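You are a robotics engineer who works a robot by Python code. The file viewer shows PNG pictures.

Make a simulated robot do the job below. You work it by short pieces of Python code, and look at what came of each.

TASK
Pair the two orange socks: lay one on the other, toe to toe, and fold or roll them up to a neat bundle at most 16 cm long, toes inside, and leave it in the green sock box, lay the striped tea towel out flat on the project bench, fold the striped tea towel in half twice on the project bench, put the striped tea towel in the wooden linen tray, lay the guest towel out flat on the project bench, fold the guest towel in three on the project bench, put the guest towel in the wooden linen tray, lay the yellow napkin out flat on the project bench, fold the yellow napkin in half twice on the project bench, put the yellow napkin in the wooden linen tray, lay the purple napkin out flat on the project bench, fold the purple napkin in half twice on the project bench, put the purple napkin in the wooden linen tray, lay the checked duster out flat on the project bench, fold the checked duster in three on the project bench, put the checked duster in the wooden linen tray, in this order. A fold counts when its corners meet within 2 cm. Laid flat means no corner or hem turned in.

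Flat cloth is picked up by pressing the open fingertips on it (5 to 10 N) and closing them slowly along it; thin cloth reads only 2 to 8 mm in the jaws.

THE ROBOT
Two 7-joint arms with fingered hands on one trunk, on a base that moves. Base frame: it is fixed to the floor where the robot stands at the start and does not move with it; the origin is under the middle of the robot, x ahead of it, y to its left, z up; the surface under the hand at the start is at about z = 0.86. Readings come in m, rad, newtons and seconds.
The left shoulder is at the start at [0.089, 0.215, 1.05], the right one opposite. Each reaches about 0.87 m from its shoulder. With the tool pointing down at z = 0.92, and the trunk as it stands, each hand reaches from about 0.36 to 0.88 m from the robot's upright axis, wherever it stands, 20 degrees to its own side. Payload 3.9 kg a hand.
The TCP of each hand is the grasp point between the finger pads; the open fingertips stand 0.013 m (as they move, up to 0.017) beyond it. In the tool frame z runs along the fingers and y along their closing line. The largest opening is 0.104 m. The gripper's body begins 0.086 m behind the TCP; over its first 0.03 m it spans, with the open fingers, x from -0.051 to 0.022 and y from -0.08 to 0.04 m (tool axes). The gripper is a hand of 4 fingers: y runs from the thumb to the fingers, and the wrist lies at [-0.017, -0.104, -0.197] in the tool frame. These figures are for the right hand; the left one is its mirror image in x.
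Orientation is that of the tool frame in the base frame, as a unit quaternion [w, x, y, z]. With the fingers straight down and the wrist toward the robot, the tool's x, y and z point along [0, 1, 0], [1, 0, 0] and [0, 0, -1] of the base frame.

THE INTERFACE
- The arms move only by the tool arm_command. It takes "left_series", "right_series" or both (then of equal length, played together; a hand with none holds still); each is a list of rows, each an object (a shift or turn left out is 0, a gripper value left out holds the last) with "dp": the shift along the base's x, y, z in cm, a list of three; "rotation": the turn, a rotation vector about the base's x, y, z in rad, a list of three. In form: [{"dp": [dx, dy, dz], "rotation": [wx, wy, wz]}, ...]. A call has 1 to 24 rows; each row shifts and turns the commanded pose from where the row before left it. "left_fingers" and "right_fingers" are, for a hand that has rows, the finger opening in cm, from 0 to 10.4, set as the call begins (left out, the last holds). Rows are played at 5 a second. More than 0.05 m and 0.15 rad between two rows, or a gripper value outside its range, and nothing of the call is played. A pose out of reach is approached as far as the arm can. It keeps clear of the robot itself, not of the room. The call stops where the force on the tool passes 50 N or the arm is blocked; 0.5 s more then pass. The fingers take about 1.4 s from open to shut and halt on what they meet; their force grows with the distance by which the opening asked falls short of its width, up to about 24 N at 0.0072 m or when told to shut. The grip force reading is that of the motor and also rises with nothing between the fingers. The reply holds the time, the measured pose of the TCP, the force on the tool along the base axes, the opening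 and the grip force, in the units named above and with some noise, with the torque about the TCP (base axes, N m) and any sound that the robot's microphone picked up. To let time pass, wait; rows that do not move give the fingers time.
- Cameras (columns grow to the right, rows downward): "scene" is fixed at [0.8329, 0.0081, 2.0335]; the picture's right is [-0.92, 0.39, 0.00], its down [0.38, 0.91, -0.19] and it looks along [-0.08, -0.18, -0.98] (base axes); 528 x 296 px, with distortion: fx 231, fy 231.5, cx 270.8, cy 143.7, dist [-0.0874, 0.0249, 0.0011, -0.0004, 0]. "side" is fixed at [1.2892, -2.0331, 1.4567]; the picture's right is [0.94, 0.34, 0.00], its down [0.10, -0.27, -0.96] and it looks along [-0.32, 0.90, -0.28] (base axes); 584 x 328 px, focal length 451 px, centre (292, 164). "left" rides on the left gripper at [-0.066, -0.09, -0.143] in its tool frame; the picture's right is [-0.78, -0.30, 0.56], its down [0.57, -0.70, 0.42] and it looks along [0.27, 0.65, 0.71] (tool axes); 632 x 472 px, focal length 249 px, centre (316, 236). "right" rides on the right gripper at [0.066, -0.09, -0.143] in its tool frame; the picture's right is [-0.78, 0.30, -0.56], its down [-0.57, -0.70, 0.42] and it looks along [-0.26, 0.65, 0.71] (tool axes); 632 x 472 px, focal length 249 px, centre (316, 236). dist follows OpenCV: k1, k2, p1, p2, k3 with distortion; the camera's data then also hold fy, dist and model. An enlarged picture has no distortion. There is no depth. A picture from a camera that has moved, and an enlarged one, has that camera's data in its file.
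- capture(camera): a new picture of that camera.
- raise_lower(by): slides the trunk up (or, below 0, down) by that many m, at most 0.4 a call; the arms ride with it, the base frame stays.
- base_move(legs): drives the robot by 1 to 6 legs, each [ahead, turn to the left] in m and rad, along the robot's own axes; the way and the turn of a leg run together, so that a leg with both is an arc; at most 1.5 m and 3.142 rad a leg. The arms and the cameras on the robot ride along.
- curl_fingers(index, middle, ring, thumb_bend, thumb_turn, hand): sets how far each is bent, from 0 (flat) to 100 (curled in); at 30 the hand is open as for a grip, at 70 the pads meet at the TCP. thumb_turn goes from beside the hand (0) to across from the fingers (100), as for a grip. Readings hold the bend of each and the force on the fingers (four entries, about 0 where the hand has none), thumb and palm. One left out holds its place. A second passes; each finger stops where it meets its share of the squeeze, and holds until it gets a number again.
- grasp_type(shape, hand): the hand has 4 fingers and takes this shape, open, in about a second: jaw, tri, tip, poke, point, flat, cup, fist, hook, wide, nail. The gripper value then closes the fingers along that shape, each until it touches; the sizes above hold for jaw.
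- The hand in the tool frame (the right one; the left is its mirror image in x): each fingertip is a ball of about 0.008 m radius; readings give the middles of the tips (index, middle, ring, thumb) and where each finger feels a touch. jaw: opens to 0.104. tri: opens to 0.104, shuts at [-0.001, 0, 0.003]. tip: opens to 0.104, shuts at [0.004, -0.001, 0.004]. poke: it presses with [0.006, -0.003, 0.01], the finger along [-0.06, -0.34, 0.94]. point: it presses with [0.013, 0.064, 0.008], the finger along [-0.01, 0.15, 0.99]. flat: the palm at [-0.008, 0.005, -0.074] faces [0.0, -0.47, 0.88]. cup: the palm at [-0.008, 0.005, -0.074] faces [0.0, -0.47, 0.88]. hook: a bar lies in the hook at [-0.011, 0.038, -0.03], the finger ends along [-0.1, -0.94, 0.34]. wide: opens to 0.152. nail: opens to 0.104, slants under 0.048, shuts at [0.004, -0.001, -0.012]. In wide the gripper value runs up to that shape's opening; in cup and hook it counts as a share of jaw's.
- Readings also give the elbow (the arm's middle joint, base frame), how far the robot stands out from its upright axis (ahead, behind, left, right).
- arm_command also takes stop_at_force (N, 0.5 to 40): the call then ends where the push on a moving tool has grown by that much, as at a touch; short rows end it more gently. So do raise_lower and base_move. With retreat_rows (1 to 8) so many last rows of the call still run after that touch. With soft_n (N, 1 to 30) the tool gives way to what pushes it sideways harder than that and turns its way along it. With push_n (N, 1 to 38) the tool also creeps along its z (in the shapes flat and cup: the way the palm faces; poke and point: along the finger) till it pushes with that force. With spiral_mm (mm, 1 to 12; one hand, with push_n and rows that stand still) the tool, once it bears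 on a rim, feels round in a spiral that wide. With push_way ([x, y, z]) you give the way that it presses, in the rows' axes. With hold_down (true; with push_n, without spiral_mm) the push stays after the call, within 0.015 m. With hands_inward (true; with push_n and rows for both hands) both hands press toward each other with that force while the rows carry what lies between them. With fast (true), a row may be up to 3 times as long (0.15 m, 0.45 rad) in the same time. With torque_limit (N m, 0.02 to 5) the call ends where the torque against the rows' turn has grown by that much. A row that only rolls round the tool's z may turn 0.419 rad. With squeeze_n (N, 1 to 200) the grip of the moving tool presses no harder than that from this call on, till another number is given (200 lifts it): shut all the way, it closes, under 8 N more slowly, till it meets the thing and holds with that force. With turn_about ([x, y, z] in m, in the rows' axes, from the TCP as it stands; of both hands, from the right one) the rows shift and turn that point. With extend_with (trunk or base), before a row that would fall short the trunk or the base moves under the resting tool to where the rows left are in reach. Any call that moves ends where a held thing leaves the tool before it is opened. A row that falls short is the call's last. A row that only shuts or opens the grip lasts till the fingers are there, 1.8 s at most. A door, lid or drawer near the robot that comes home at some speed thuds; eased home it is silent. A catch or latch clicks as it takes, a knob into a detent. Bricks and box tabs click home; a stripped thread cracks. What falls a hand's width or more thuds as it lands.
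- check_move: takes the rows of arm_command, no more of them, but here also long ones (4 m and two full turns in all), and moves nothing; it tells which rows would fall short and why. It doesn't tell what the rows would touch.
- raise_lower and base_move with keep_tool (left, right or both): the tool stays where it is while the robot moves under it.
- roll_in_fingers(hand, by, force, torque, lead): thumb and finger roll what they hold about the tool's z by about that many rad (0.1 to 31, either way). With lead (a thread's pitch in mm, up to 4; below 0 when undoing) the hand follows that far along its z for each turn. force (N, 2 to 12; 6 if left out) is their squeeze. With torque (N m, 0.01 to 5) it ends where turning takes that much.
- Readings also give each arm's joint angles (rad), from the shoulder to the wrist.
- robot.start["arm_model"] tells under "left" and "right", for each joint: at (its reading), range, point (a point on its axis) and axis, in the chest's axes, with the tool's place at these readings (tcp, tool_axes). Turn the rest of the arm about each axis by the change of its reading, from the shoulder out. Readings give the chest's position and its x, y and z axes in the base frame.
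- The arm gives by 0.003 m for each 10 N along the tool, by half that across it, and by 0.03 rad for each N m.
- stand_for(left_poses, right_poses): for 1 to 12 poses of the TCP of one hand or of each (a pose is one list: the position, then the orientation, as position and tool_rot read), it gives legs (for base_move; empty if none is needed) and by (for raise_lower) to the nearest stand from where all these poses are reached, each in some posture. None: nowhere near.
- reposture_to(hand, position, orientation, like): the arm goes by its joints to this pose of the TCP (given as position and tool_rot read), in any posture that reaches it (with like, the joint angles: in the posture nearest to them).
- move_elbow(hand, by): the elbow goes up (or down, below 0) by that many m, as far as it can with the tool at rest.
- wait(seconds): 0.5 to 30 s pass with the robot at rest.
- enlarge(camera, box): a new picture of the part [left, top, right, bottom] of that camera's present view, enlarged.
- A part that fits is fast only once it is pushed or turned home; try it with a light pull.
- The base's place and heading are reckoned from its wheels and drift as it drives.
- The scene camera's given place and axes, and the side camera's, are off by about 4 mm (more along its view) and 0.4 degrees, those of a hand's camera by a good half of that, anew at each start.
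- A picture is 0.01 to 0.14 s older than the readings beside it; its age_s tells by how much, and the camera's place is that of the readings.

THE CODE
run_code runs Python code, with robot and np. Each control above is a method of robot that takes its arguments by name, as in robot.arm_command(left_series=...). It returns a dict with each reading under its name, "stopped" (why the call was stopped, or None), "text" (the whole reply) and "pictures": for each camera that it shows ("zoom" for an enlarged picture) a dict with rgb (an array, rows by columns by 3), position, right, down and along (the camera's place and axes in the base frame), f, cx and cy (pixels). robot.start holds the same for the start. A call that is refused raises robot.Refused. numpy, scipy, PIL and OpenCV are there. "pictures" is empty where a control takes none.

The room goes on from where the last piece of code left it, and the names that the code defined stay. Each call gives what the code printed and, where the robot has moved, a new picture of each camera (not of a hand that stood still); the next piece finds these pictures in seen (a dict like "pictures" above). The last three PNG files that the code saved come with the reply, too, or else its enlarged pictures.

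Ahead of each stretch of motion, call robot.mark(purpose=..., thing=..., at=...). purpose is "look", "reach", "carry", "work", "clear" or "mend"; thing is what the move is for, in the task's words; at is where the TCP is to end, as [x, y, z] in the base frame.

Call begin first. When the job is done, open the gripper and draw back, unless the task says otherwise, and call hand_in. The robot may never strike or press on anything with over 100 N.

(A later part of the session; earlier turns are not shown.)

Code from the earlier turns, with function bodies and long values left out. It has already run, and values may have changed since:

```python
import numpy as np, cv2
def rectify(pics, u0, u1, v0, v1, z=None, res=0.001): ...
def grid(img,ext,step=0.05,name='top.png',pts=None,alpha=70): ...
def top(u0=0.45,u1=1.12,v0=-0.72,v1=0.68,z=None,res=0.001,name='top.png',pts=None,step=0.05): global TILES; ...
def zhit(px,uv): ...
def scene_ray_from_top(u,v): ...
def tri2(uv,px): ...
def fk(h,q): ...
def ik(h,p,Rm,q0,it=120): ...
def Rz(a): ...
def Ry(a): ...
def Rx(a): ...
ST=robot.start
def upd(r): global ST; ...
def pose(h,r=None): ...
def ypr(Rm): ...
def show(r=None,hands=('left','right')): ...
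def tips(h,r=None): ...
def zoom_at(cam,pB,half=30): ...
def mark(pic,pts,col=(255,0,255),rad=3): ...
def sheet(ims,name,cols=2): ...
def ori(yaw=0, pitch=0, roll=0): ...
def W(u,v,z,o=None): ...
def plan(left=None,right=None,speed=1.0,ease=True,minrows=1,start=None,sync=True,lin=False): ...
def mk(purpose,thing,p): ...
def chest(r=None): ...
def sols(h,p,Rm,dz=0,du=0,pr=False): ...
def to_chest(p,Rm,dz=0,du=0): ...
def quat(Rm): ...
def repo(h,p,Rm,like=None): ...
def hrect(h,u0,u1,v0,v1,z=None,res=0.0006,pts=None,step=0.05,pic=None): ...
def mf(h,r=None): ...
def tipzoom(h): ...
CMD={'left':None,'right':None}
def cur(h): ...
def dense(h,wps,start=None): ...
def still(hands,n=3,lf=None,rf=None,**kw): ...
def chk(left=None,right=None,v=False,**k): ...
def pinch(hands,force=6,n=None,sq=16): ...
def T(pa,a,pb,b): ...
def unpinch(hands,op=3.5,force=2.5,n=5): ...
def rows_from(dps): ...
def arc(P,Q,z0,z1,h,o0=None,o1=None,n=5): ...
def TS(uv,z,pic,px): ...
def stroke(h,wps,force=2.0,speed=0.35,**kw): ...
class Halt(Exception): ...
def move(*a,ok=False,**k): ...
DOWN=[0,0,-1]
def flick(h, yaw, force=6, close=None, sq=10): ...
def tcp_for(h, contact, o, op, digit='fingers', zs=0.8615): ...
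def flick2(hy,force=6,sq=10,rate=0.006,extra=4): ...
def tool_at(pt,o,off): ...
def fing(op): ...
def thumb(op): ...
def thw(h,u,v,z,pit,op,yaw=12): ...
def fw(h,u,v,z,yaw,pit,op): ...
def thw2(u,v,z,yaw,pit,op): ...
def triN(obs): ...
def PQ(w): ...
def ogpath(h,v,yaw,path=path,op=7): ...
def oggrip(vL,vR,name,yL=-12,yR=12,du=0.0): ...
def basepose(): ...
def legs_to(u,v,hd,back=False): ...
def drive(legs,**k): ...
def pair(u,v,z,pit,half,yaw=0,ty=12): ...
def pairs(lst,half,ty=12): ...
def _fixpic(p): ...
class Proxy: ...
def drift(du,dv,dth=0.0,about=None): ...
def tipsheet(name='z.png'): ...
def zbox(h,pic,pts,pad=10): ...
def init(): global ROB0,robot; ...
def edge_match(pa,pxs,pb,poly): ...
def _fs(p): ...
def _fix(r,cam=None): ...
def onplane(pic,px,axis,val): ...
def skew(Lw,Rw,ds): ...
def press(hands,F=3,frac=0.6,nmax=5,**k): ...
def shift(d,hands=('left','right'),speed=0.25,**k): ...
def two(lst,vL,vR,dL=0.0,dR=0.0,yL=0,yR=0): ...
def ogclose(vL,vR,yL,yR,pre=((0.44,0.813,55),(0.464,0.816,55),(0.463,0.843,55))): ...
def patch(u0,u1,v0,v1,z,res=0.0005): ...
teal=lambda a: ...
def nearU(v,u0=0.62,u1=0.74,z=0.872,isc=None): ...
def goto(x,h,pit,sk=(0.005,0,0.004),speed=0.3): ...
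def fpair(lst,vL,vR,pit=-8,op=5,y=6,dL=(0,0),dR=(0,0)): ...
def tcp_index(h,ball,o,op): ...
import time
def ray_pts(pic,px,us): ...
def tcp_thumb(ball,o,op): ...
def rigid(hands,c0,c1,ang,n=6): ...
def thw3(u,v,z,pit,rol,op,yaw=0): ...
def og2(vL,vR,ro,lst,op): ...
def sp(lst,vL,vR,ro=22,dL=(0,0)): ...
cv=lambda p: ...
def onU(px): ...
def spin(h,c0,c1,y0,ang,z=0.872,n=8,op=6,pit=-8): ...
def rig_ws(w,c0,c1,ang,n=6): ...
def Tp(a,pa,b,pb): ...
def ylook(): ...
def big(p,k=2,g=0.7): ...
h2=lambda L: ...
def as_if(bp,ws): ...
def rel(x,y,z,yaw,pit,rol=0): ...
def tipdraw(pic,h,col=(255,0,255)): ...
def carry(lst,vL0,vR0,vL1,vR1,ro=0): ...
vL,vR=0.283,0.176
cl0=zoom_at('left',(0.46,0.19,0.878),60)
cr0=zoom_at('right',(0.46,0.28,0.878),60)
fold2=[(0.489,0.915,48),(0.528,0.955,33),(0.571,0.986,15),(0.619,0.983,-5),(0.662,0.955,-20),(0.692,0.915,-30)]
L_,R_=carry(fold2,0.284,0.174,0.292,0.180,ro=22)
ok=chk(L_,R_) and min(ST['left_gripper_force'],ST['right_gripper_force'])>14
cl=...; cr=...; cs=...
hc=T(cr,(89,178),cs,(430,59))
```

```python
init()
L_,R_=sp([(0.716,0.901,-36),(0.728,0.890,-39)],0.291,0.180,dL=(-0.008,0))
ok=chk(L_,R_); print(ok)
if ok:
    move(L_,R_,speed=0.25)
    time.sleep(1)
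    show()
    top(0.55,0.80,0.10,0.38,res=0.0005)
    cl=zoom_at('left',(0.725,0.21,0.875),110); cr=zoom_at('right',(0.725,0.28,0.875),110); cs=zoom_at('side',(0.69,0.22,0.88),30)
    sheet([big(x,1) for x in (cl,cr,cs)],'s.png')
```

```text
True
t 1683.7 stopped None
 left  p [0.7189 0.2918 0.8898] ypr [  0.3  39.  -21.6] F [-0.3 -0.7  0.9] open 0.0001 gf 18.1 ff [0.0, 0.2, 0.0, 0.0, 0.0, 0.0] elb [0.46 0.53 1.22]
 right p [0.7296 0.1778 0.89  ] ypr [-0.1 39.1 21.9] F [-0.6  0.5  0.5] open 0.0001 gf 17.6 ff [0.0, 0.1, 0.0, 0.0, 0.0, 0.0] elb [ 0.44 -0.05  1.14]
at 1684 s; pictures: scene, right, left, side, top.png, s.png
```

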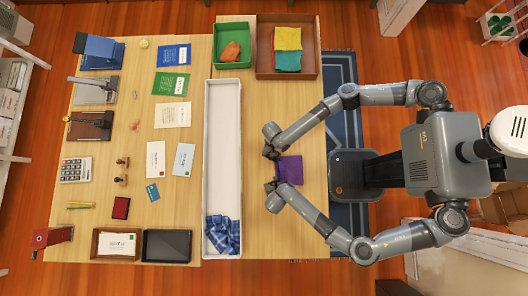

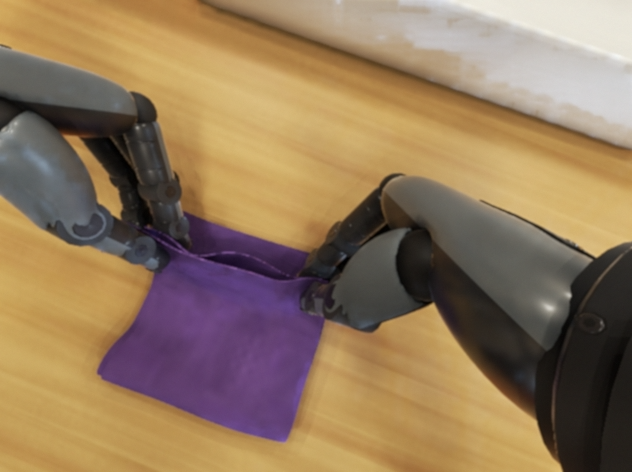

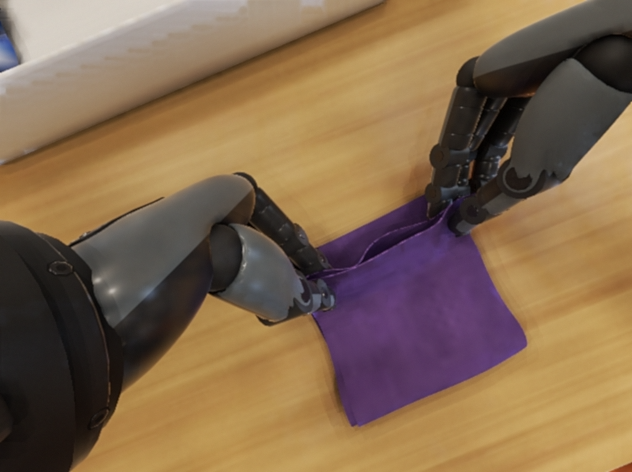

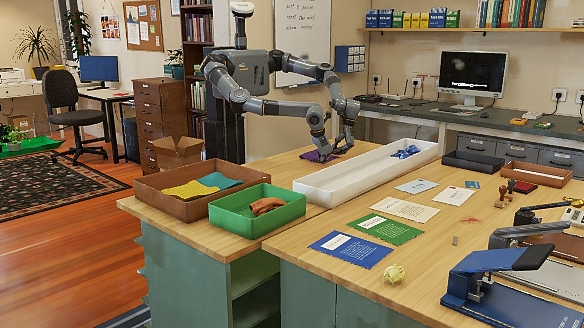

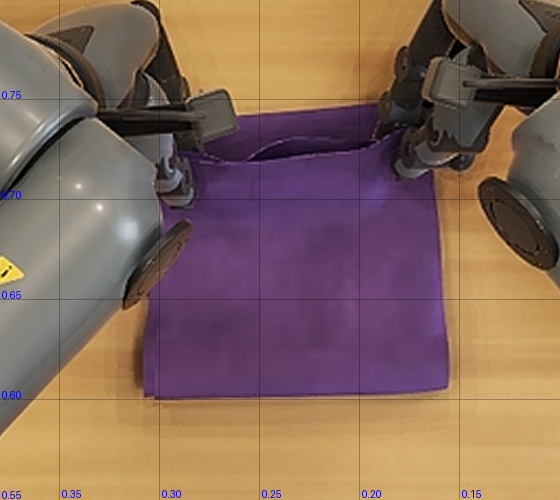

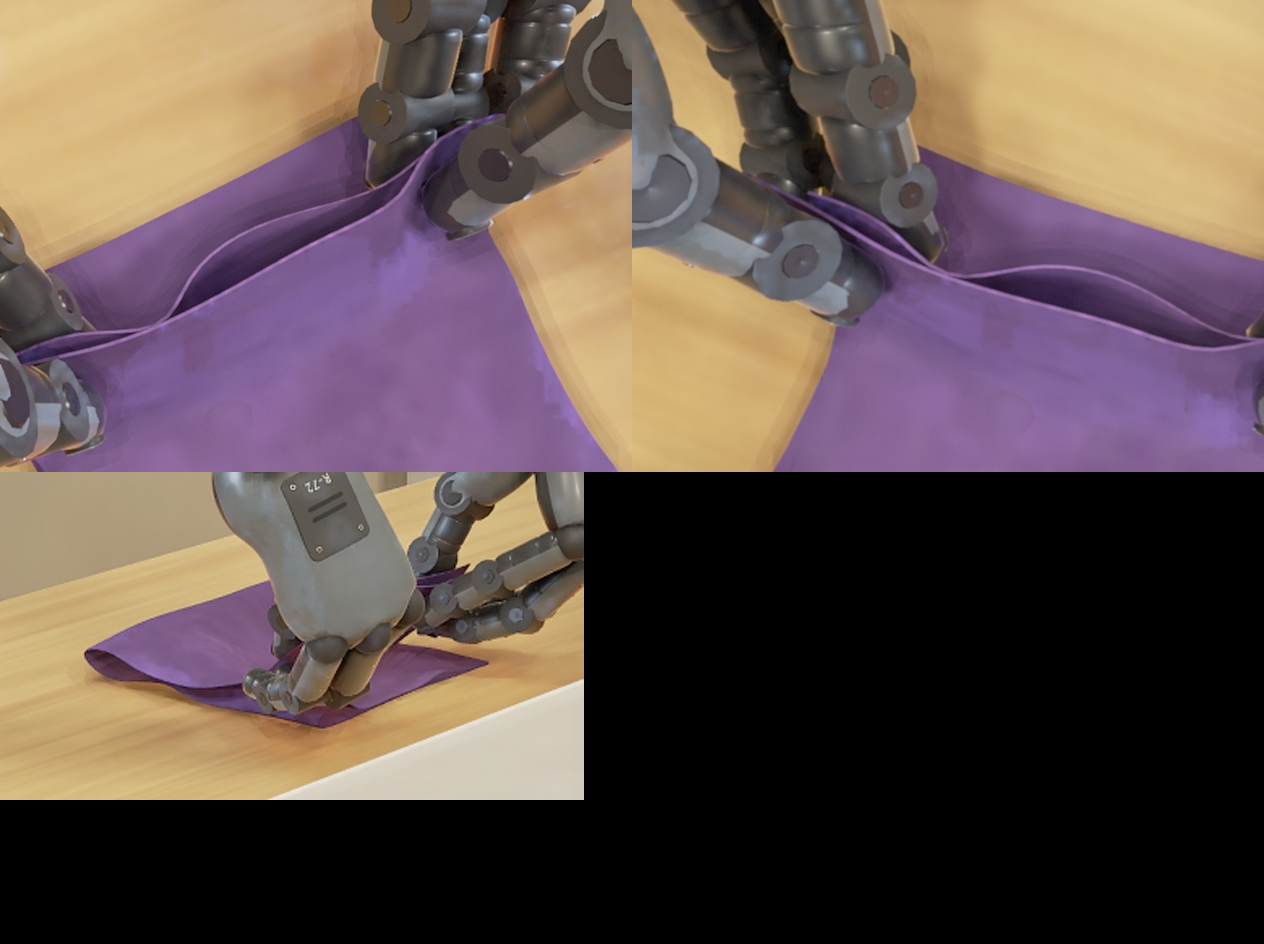

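```python
init()
mk('clear','purple napkin',(0.70,0.236,0.98))
move(*sp([(0.730,0.900,-39)],0.291,0.180,dL=(-0.009,-0.002)),lf=2.2,rf=2.2,minrows=4,speed=0.25)
L_,R_=sp([(0.75,0.903,-38),(0.772,0.912,-34),(0.765,0.955,-20),(0.70,0.98,-10)],0.293,0.178,dL=(-0.006,0))
L_[-1]=W(0.69,0.36,0.975,ori(0,-10,-10)); R_[-1]=W(0.69,0.12,0.975,ori(0,-10,10)); L_[-2]=W(0.76,0.305,0.955,ori(0,-20,-20)); R_[-2]=W(0.765,0.165,0.955,ori(0,-20,20))
print(chk(L_,R_))
move(L_,R_,speed=0.35)
time.sleep(1)
show()
top(0.55,0.80,0.10,0.38,res=0.0004)
cl=zoom_at('left',(0.742,0.308,0.868),36); cr=zoom_at('right',(0.742,0.308,0.868),30); cs=zoom_at('side',(0.69,0.22,0.87),28); cs2=zoom_at('side',(0.74,0.305,0.868),12)
sheet([big(x,1) for x in (cl,cr,cs,cs2)],'s.png')
```

```text
True
t 1688.7 stopped None
 left  p [0.6898 0.3624 0.9741] ypr [ 0.2  9.9 -9.6] F [ 0.8 -0.3  0.3] open 0.0231 gf 0.0 ff [0.1, 0.0, 0.0, 0.0, 0.1, 0.1] elb [0.39 0.65 1.3 ]
 right p [0.6905 0.119  0.9749] ypr [ 0.3 10.1 10. ] F [-0.4  0.3  0.8] open 0.0225 gf 0.0 ff [0.0, 0.1, 0.0, 0.0, 0.0, 0.1] elb [ 0.37 -0.18  1.14]
at 1689 s; pictures: scene, right, left, side, top.png, s.png
```

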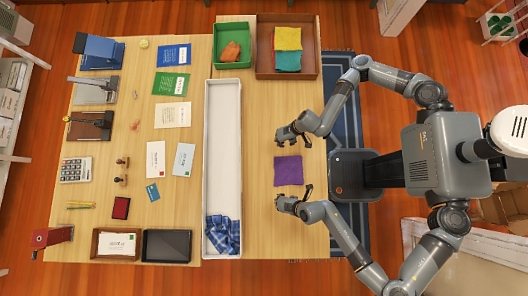

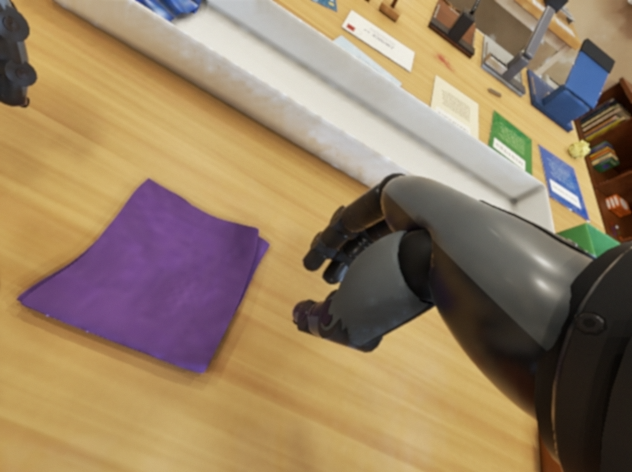

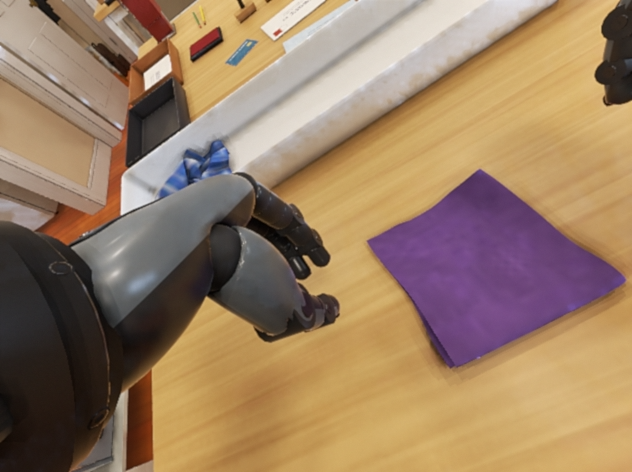

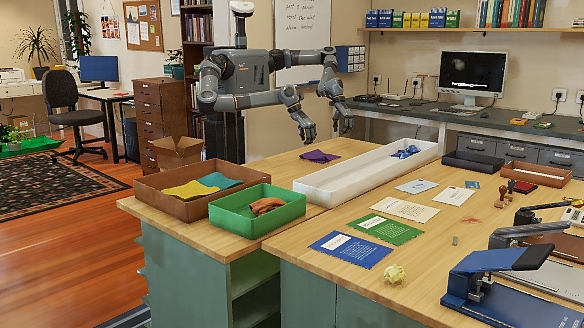

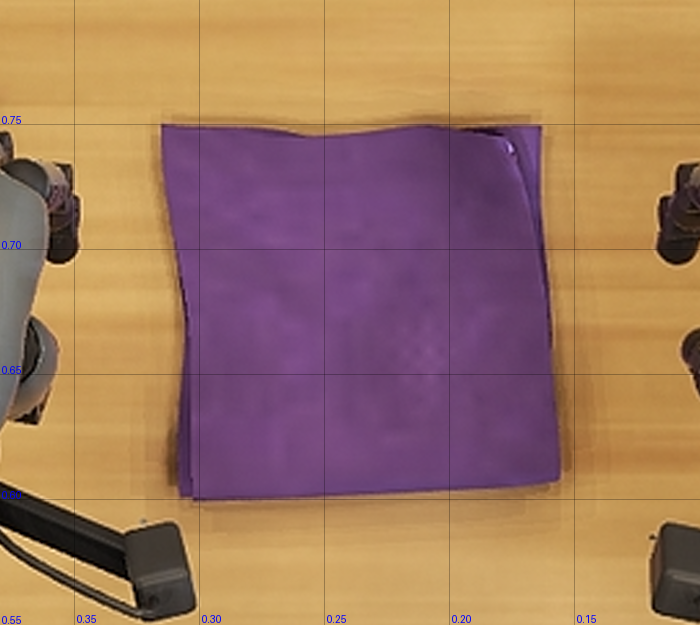

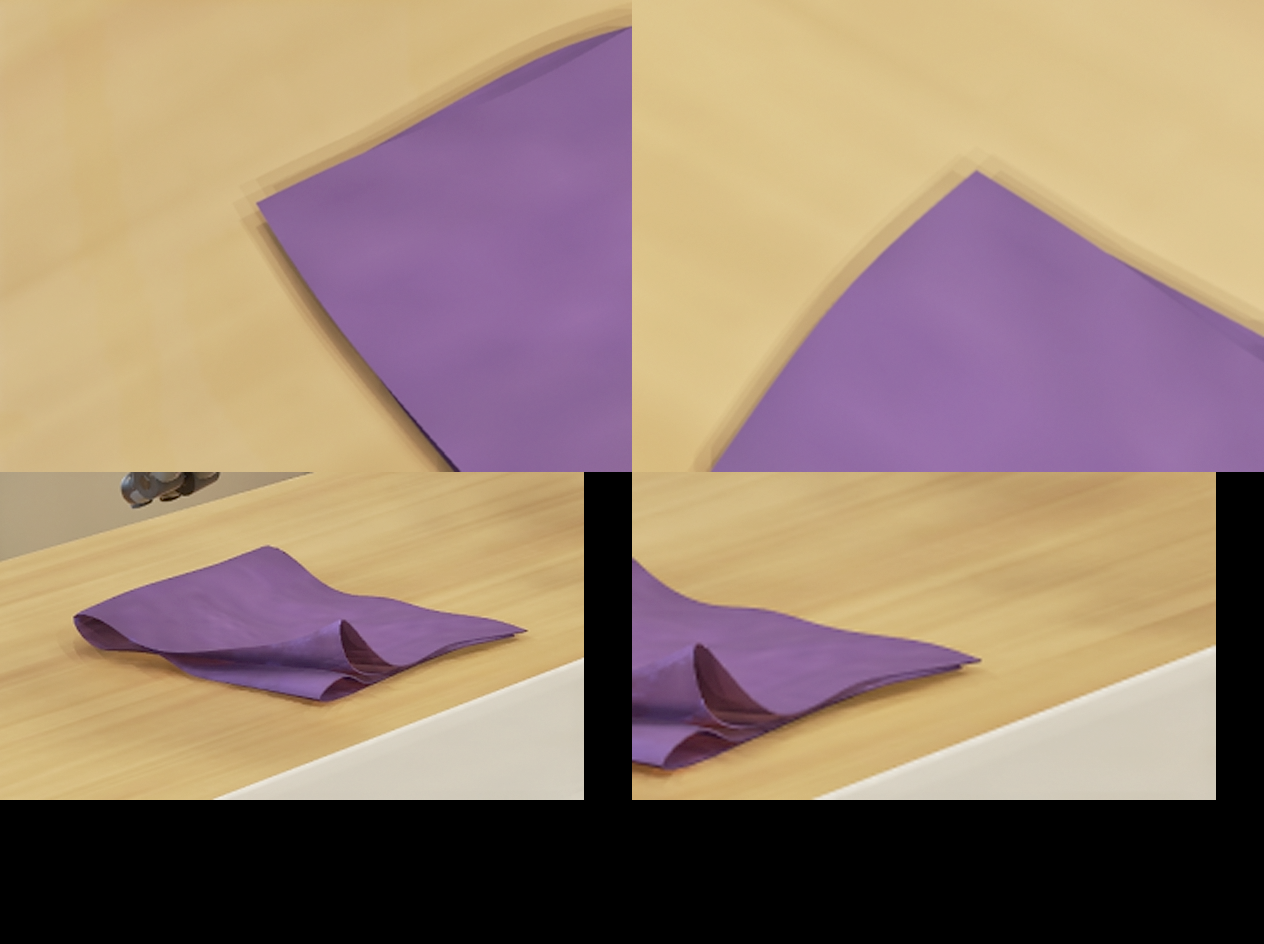

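```python
init()
print('peak',T(cs,(343,149),robot.capture(camera='right')['pictures']['right'],(257,229)))
c0=(0.675,0.235); c1=(0.60,0.235)
Ra=[fw('right',0.725,0.20,0.935,-2,-13,4),fw('right',0.732,0.232,0.90,-3,-13,4),fw('right',0.732,0.228,0.885,-3,-13,4)]
Rb=[fw('right',0.732,0.205,0.883,-3,-13,4),fw('right',0.732,0.189,0.878,-3,-13,4)]
La=[fw('left',0.69,0.35,0.96,-35,-12,4),fw('left',0.675,0.335,0.945,-65,-13,4),fw('left',0.668,0.32,0.93,-84,-13,4)]
Lb=[fw('left',0.664,0.285,0.90,-86,-13,4),fw('left',0.662,0.267,0.880,-86,-13,4)]
Lr=rig_ws(Lb[-1],c0,c1,90); Rr=rig_ws(Rb[-1],c0,c1,90)
ok=chk(La+Lb+Lr,Ra+Rb+Rr); print(ok)
if ok:
    mk('work','purple napkin',(0.705,0.19,0.885))
    move(La,Ra,lf=4,rf=4,speed=0.5)
    move(Lb,Rb,speed=0.15)
    cs=zoom_at('side',(0.69,0.22,0.87),28); cl=zoom_at('left',(0.72,0.19,0.87),90); cr=zoom_at('right',(0.70,0.22,0.87),130)
    sheet([big(x,1) for x in (cl,cr,cs)],'s.png')
```

```text
peak (array([0.746, 0.182, 0.897]), np.float64(0.0008))
True
at 1696 s; pictures: scene, right, left, side, s.png
```

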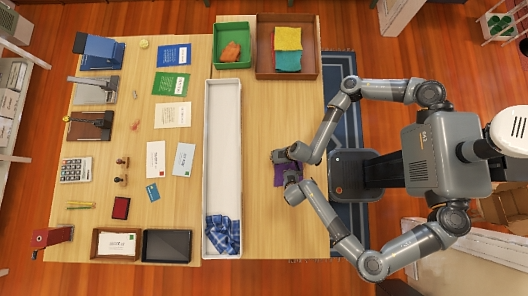

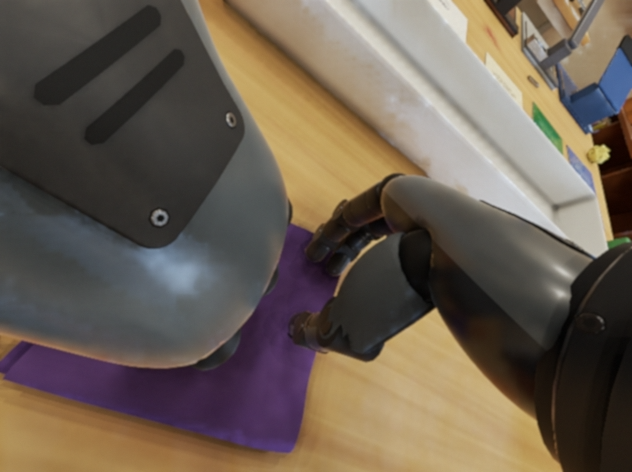

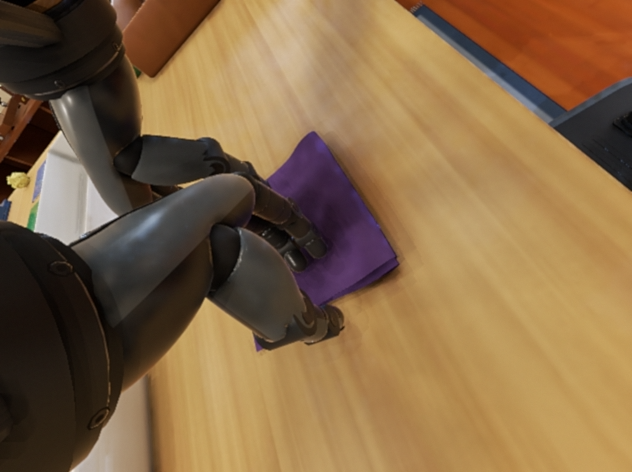

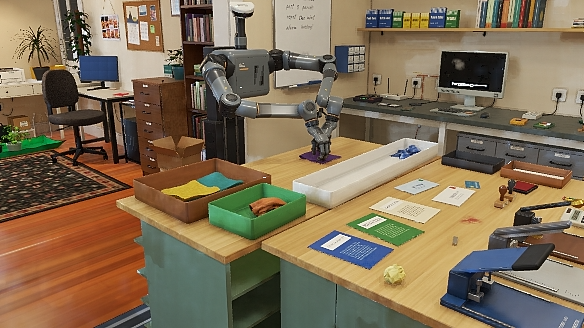

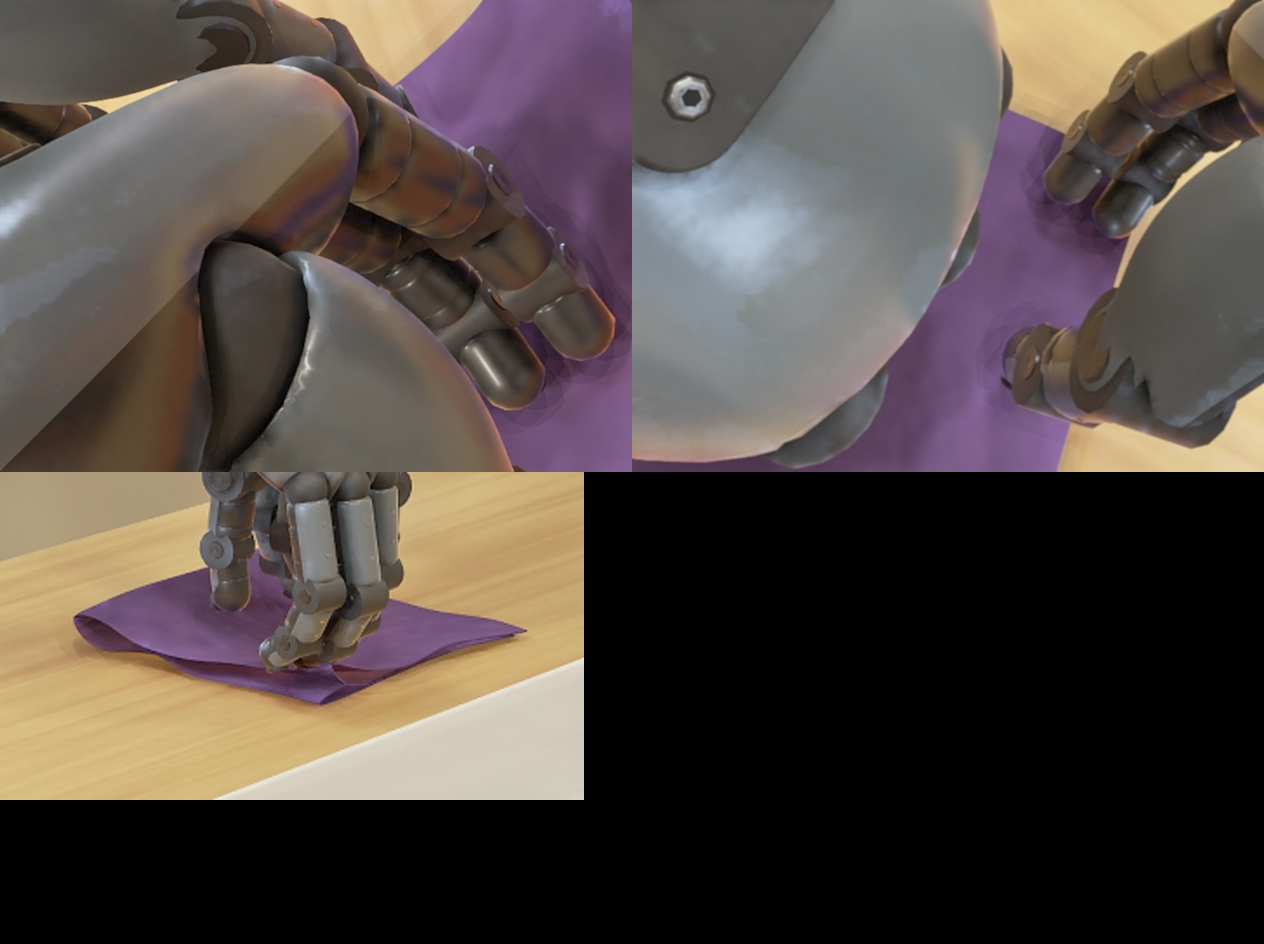

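```python
init()
press(['left','right'],3.5)
Lr,Rr=rigid(['left','right'],c0,c1,90)
mk('reach','purple napkin',(0.47,0.235,0.88))
move(Lr,Rr,speed=0.35,push_n=3.5,push_way=DOWN)
CMD['left']=CMD['right']=None
show(); print(np.round(tips('left'),3),np.round(tips('right'),3))
top(0.46,0.72,0.10,0.38,res=0.0004)
cl=zoom_at('left',(0.525,0.29,0.868),110); cr=zoom_at('right',(0.56,0.2,0.868),150); cs=zoom_at('side',(0.60,0.22,0.87),28)
sheet([big(x,1) for x in (cl,cr,cs)],'s.png')
```

```text
press [([0.6593, 0.293, 0.8806], 3.4), ([0.7049, 0.1898, 0.8809], 2.8)]
t 1707.2 stopped None
 left  p [0.5426 0.2206 0.8795] ypr [ 4.  13.   0.2] F [0.7 1.8 4.9] open 0.0406 gf 0.1 ff [0.0, 0.0, 0.0, 0.0, 0.1, 0.0] elb [0.43 0.57 1.17]
 right p [0.645  0.2655 0.8818] ypr [86.8 12.8 -0. ] F [ 0.6 -1.4  3.1] open 0.0395 gf 0.0 ff [0.1, 0.0, 0.0, 0.0, 0.0, 0.1] elb [ 0.44 -0.06  1.14]
[[0.569 0.213 0.87 ]
 [0.568 0.234 0.87 ]
 [0.567 0.254 0.872]
 [0.514 0.219 0.883]] [[0.638 0.292 0.872]
 [0.658 0.291 0.872]
 [0.678 0.29  0.876]
 [0.643 0.237 0.885]]
at 1707 s; pictures: scene, right, left, side, top.png, s.png
```

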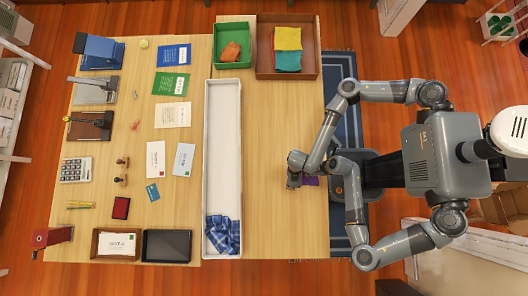

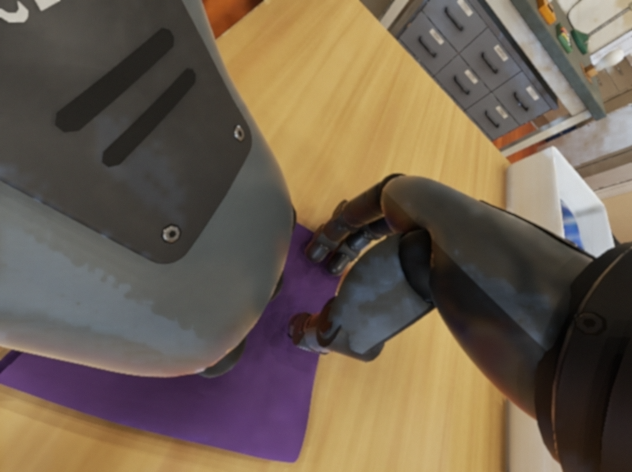

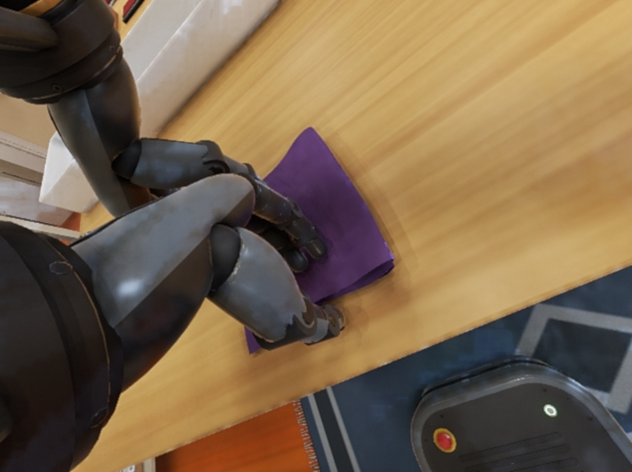

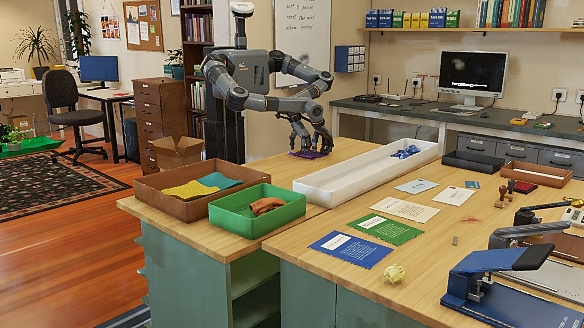

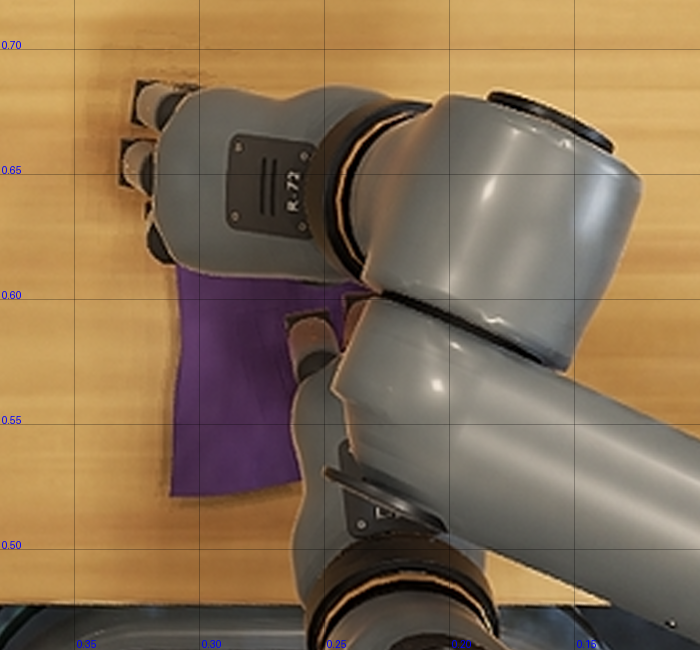

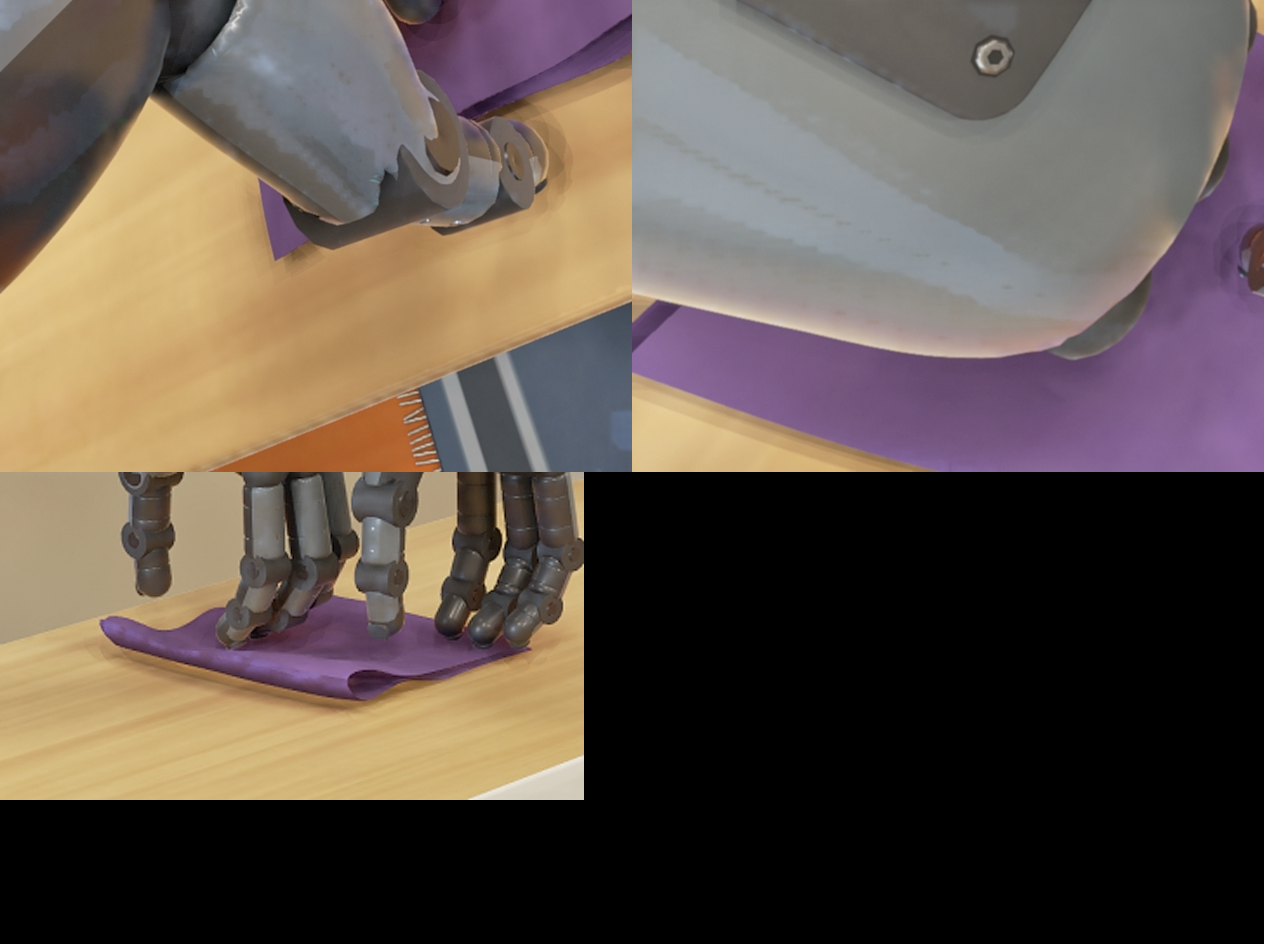

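```python
init()
shift((-0.080,0,0),speed=0.18,push_n=3.5,push_way=DOWN)
CMD['left']=CMD['right']=None
vL,vR=0.288,0.180
pL,RL=pose('left'); pR,RR=pose('right')
La=[W(pL[0],pL[1],pL[2]+0.024,RL),thw3(0.42,0.275,0.92,0,-8,7),thw3(0.412,vL+0.008,0.90,10,-15,7),thw3(0.404,vL,0.878,24,-22,7),thw3(0.40,vL,0.836,43,-22,7),thw3(0.435,vL,0.808,54,-22,7)]
Ra=[W(pR[0],pR[1],pR[2]+0.027,RR),W(0.555,0.16,0.945,ori(52,-4,8)),thw3(0.455,0.145,0.915,10,16,7,yaw=15),thw3(0.404,vR-0.004,0.88,24,22,7),thw3(0.40,vR,0.836,43,22,7),thw3(0.435,vR,0.808,54,22,7)]
ok=chk(La,Ra); print(ok)
if ok:
    move(La[:1],Ra[:1],speed=0.4)
    move(La[1:],Ra[1:],lf=7,rf=7,speed=0.5)
    show()
    cl=zoom_at('left',(0.46,0.21,0.85),110); cr=zoom_at('right',(0.46,0.27,0.85),110)
    sheet([big(x,1) for x in (cl,cr)],'s.png')
    top(0.42,0.64,0.10,0.38,res=0.0004)
```

```text
True
t 1718.9 stopped None
 left  p [0.4577 0.2896 0.8457] ypr [ -0.2 -53.6 -22. ] F [ 0.1  0.7 -0.9] open 0.0696 gf 0.2 ff [0.1, 0.0, 0.0, 0.0, 0.0, 0.0] elb [0.27 0.65 1.07]
 right p [0.4589 0.1772 0.8451] ypr [  0.5 -54.1  21.8] F [-0.5 -0.7  0.4] open 0.07 gf 0.0 ff [0.1, 0.0, 0.1, 0.1, 0.0, 0.0] elb [ 0.08 -0.15  1.03]
at 1719 s; pictures: scene, right, left, side, s.png, top.png
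```

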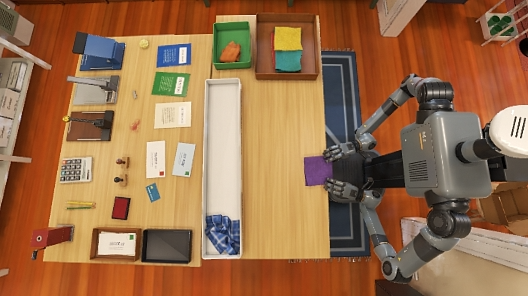

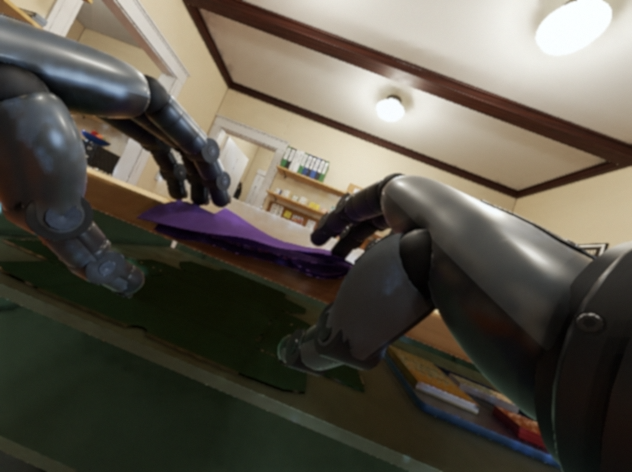

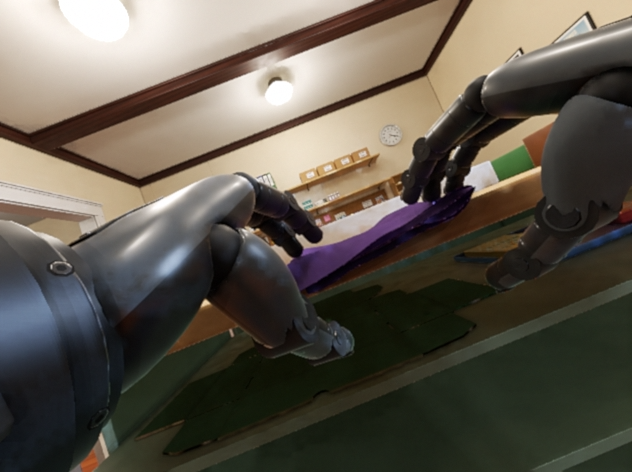

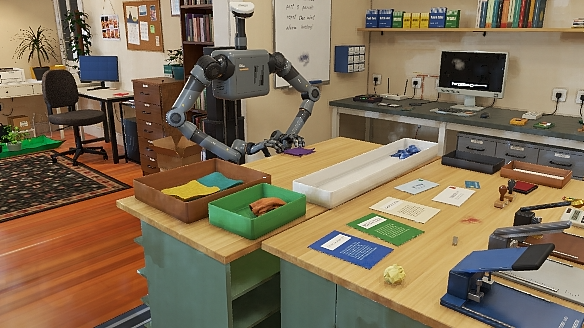

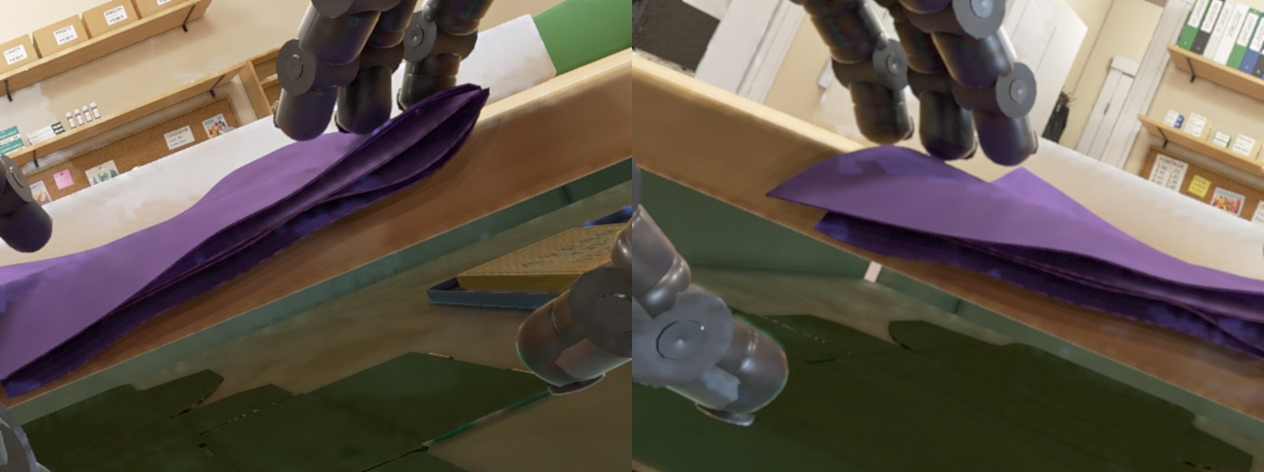

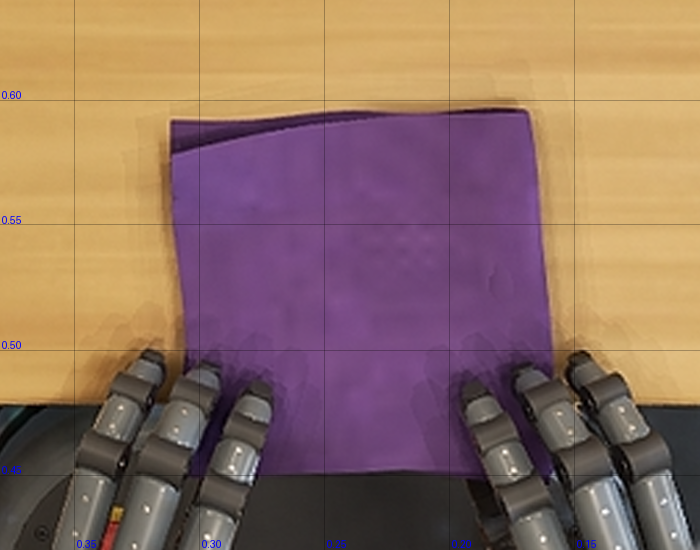

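```python
init()
vL,vR=0.284,0.177
move(*og2(vL,vR,22,[(0.472,0.812),(0.469,0.830),(0.467,0.843)],7),speed=0.3)
move(*og2(vL,vR,22,[(0.466,0.859)],3.5),lf=3.5,rf=3.5,minrows=3,speed=0.3)
show()
cl=zoom_at('left',(0.46,0.19,0.865),70); cr=zoom_at('right',(0.46,0.275,0.865),70); cs=zoom_at('side',(0.51,0.23,0.865),28)
sheet([big(x,1) for x in (cl,cr,cs)],'s.png')
```

```text
t 1721.8 stopped None
 left  p [0.4784 0.2853 0.8834] ypr [ -0.4 -55.  -21.6] F [-0.9 -0.3  0.4] open 0.0405 gf 11.1 ff [0.0, 0.1, 0.0, 0.1, 0.0, 0.0] elb [0.27 0.66 1.09]
 right p [0.4793 0.1755 0.8838] ypr [  0.8 -55.1  21.7] F [ 0.2  0.3 -0.4] open 0.0364 gf 0.3 ff [0.0, 0.1, 0.1, 0.1, 0.0, 0.0] elb [ 0.08 -0.16  1.04]
at 1723 s; pictures: scene, right, left, side, s.png
```

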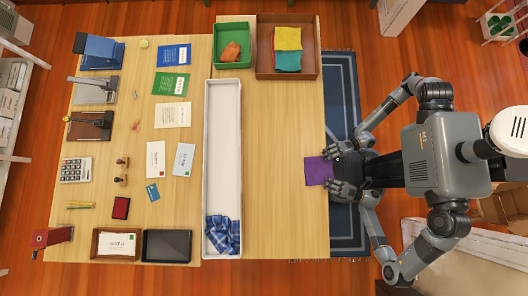

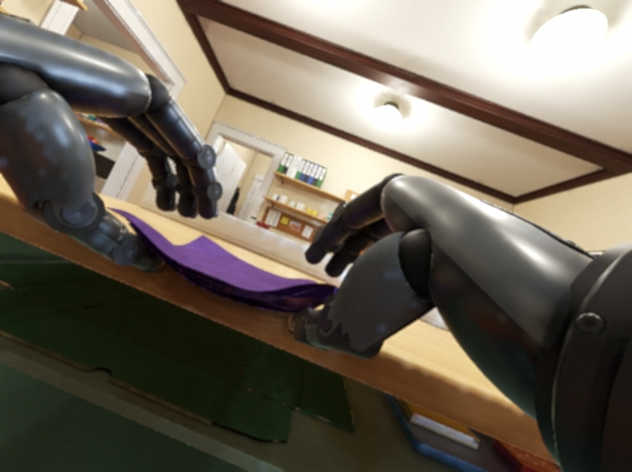

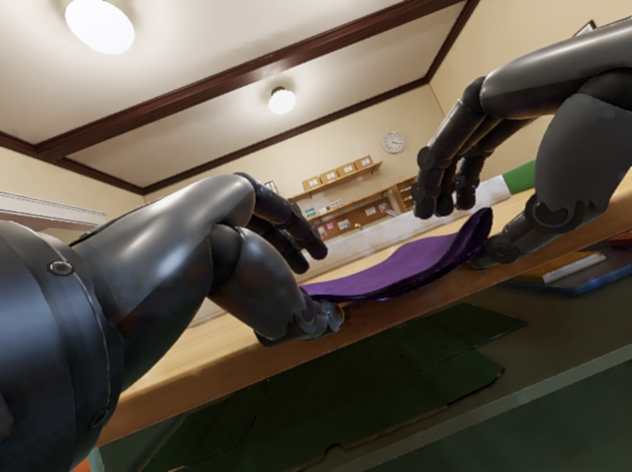

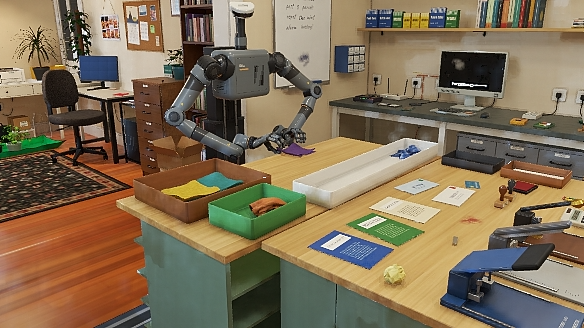

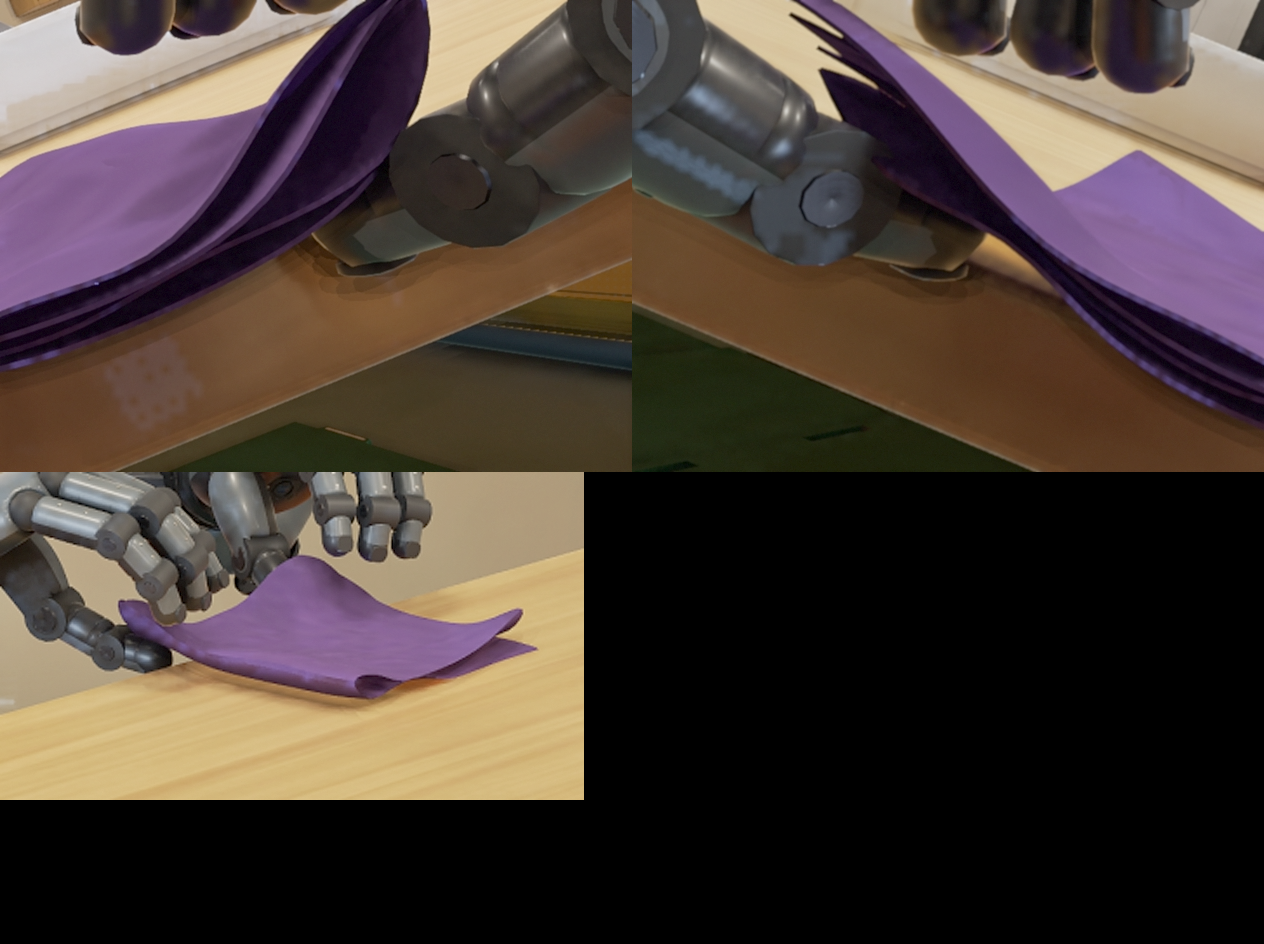

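```python
init()
move(*og2(vL,vR,22,[(0.470,0.874)],0),lf=0,rf=0,minrows=4,hold=6,squeeze_n=18,speed=0.3)
show()
cl0=zoom_at('left',(0.46,0.185,0.878),60); cr0=zoom_at('right',(0.46,0.285,0.878),60)
L_,R_=sp([(0.49,0.925,48),(0.535,0.975,34),(0.58,1.04,22),(0.605,1.105,12)],vL+0.001,vR-0.001)
ok=chk(L_,R_) and min(ST['left_gripper_force'],ST['right_gripper_force'])>14; print(ok)
if ok:
    mk('carry','purple napkin',(0.605,0.23,1.105))
    move(L_,R_,speed=0.4)
    time.sleep(2)
    show()
    a=zoom_at('side',(0.60,0.23,1.04),40); b=zoom_at('scene',(0.60,0.23,1.05),30)
    sheet([big(x,1) for x in (cl0,cr0,a,b)],'s.png')
```

```text
t 1724.9 stopped None
 left  p [0.4728 0.2857 0.8825] ypr [ -0.3 -54.9 -21.7] F [-0.6  0.3  0.4] open 0.0 gf 18.2 ff [0.1, 0.0, 0.0, 0.1, 0.0, 0.1] elb [0.27 0.65 1.09]
 right p [0.4721 0.1766 0.8846] ypr [  0.8 -55.1  21.7] F [ 1.  -0.3  0. ] open 0.0 gf 18.5 ff [0.0, 0.0, 0.0, 0.0, 0.0, 0.0] elb [ 0.08 -0.16  1.04]
True
t 1728.6 stopped None
 left  p [0.6032 0.2844 1.1075] ypr [ -0.1 -12.1 -22. ] F [ 1.  -0.9 -0.3] open 0.0 gf 18.4 ff [0.0, 0.0, 0.0, 0.0, 0.0, 0.0] elb [0.33 0.69 1.3 ]
 right p [0.6044 0.1747 1.1043] ypr [ -0.  -11.9  21.9] F [ 0.1 -0.3 -0.6] open 0.0 gf 18.3 ff [0.0, 0.0, 0.1, 0.0, 0.1, 0.1] elb [ 0.29 -0.12  1.03]
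at 1729 s; pictures: scene, right, left, side, s.png
```

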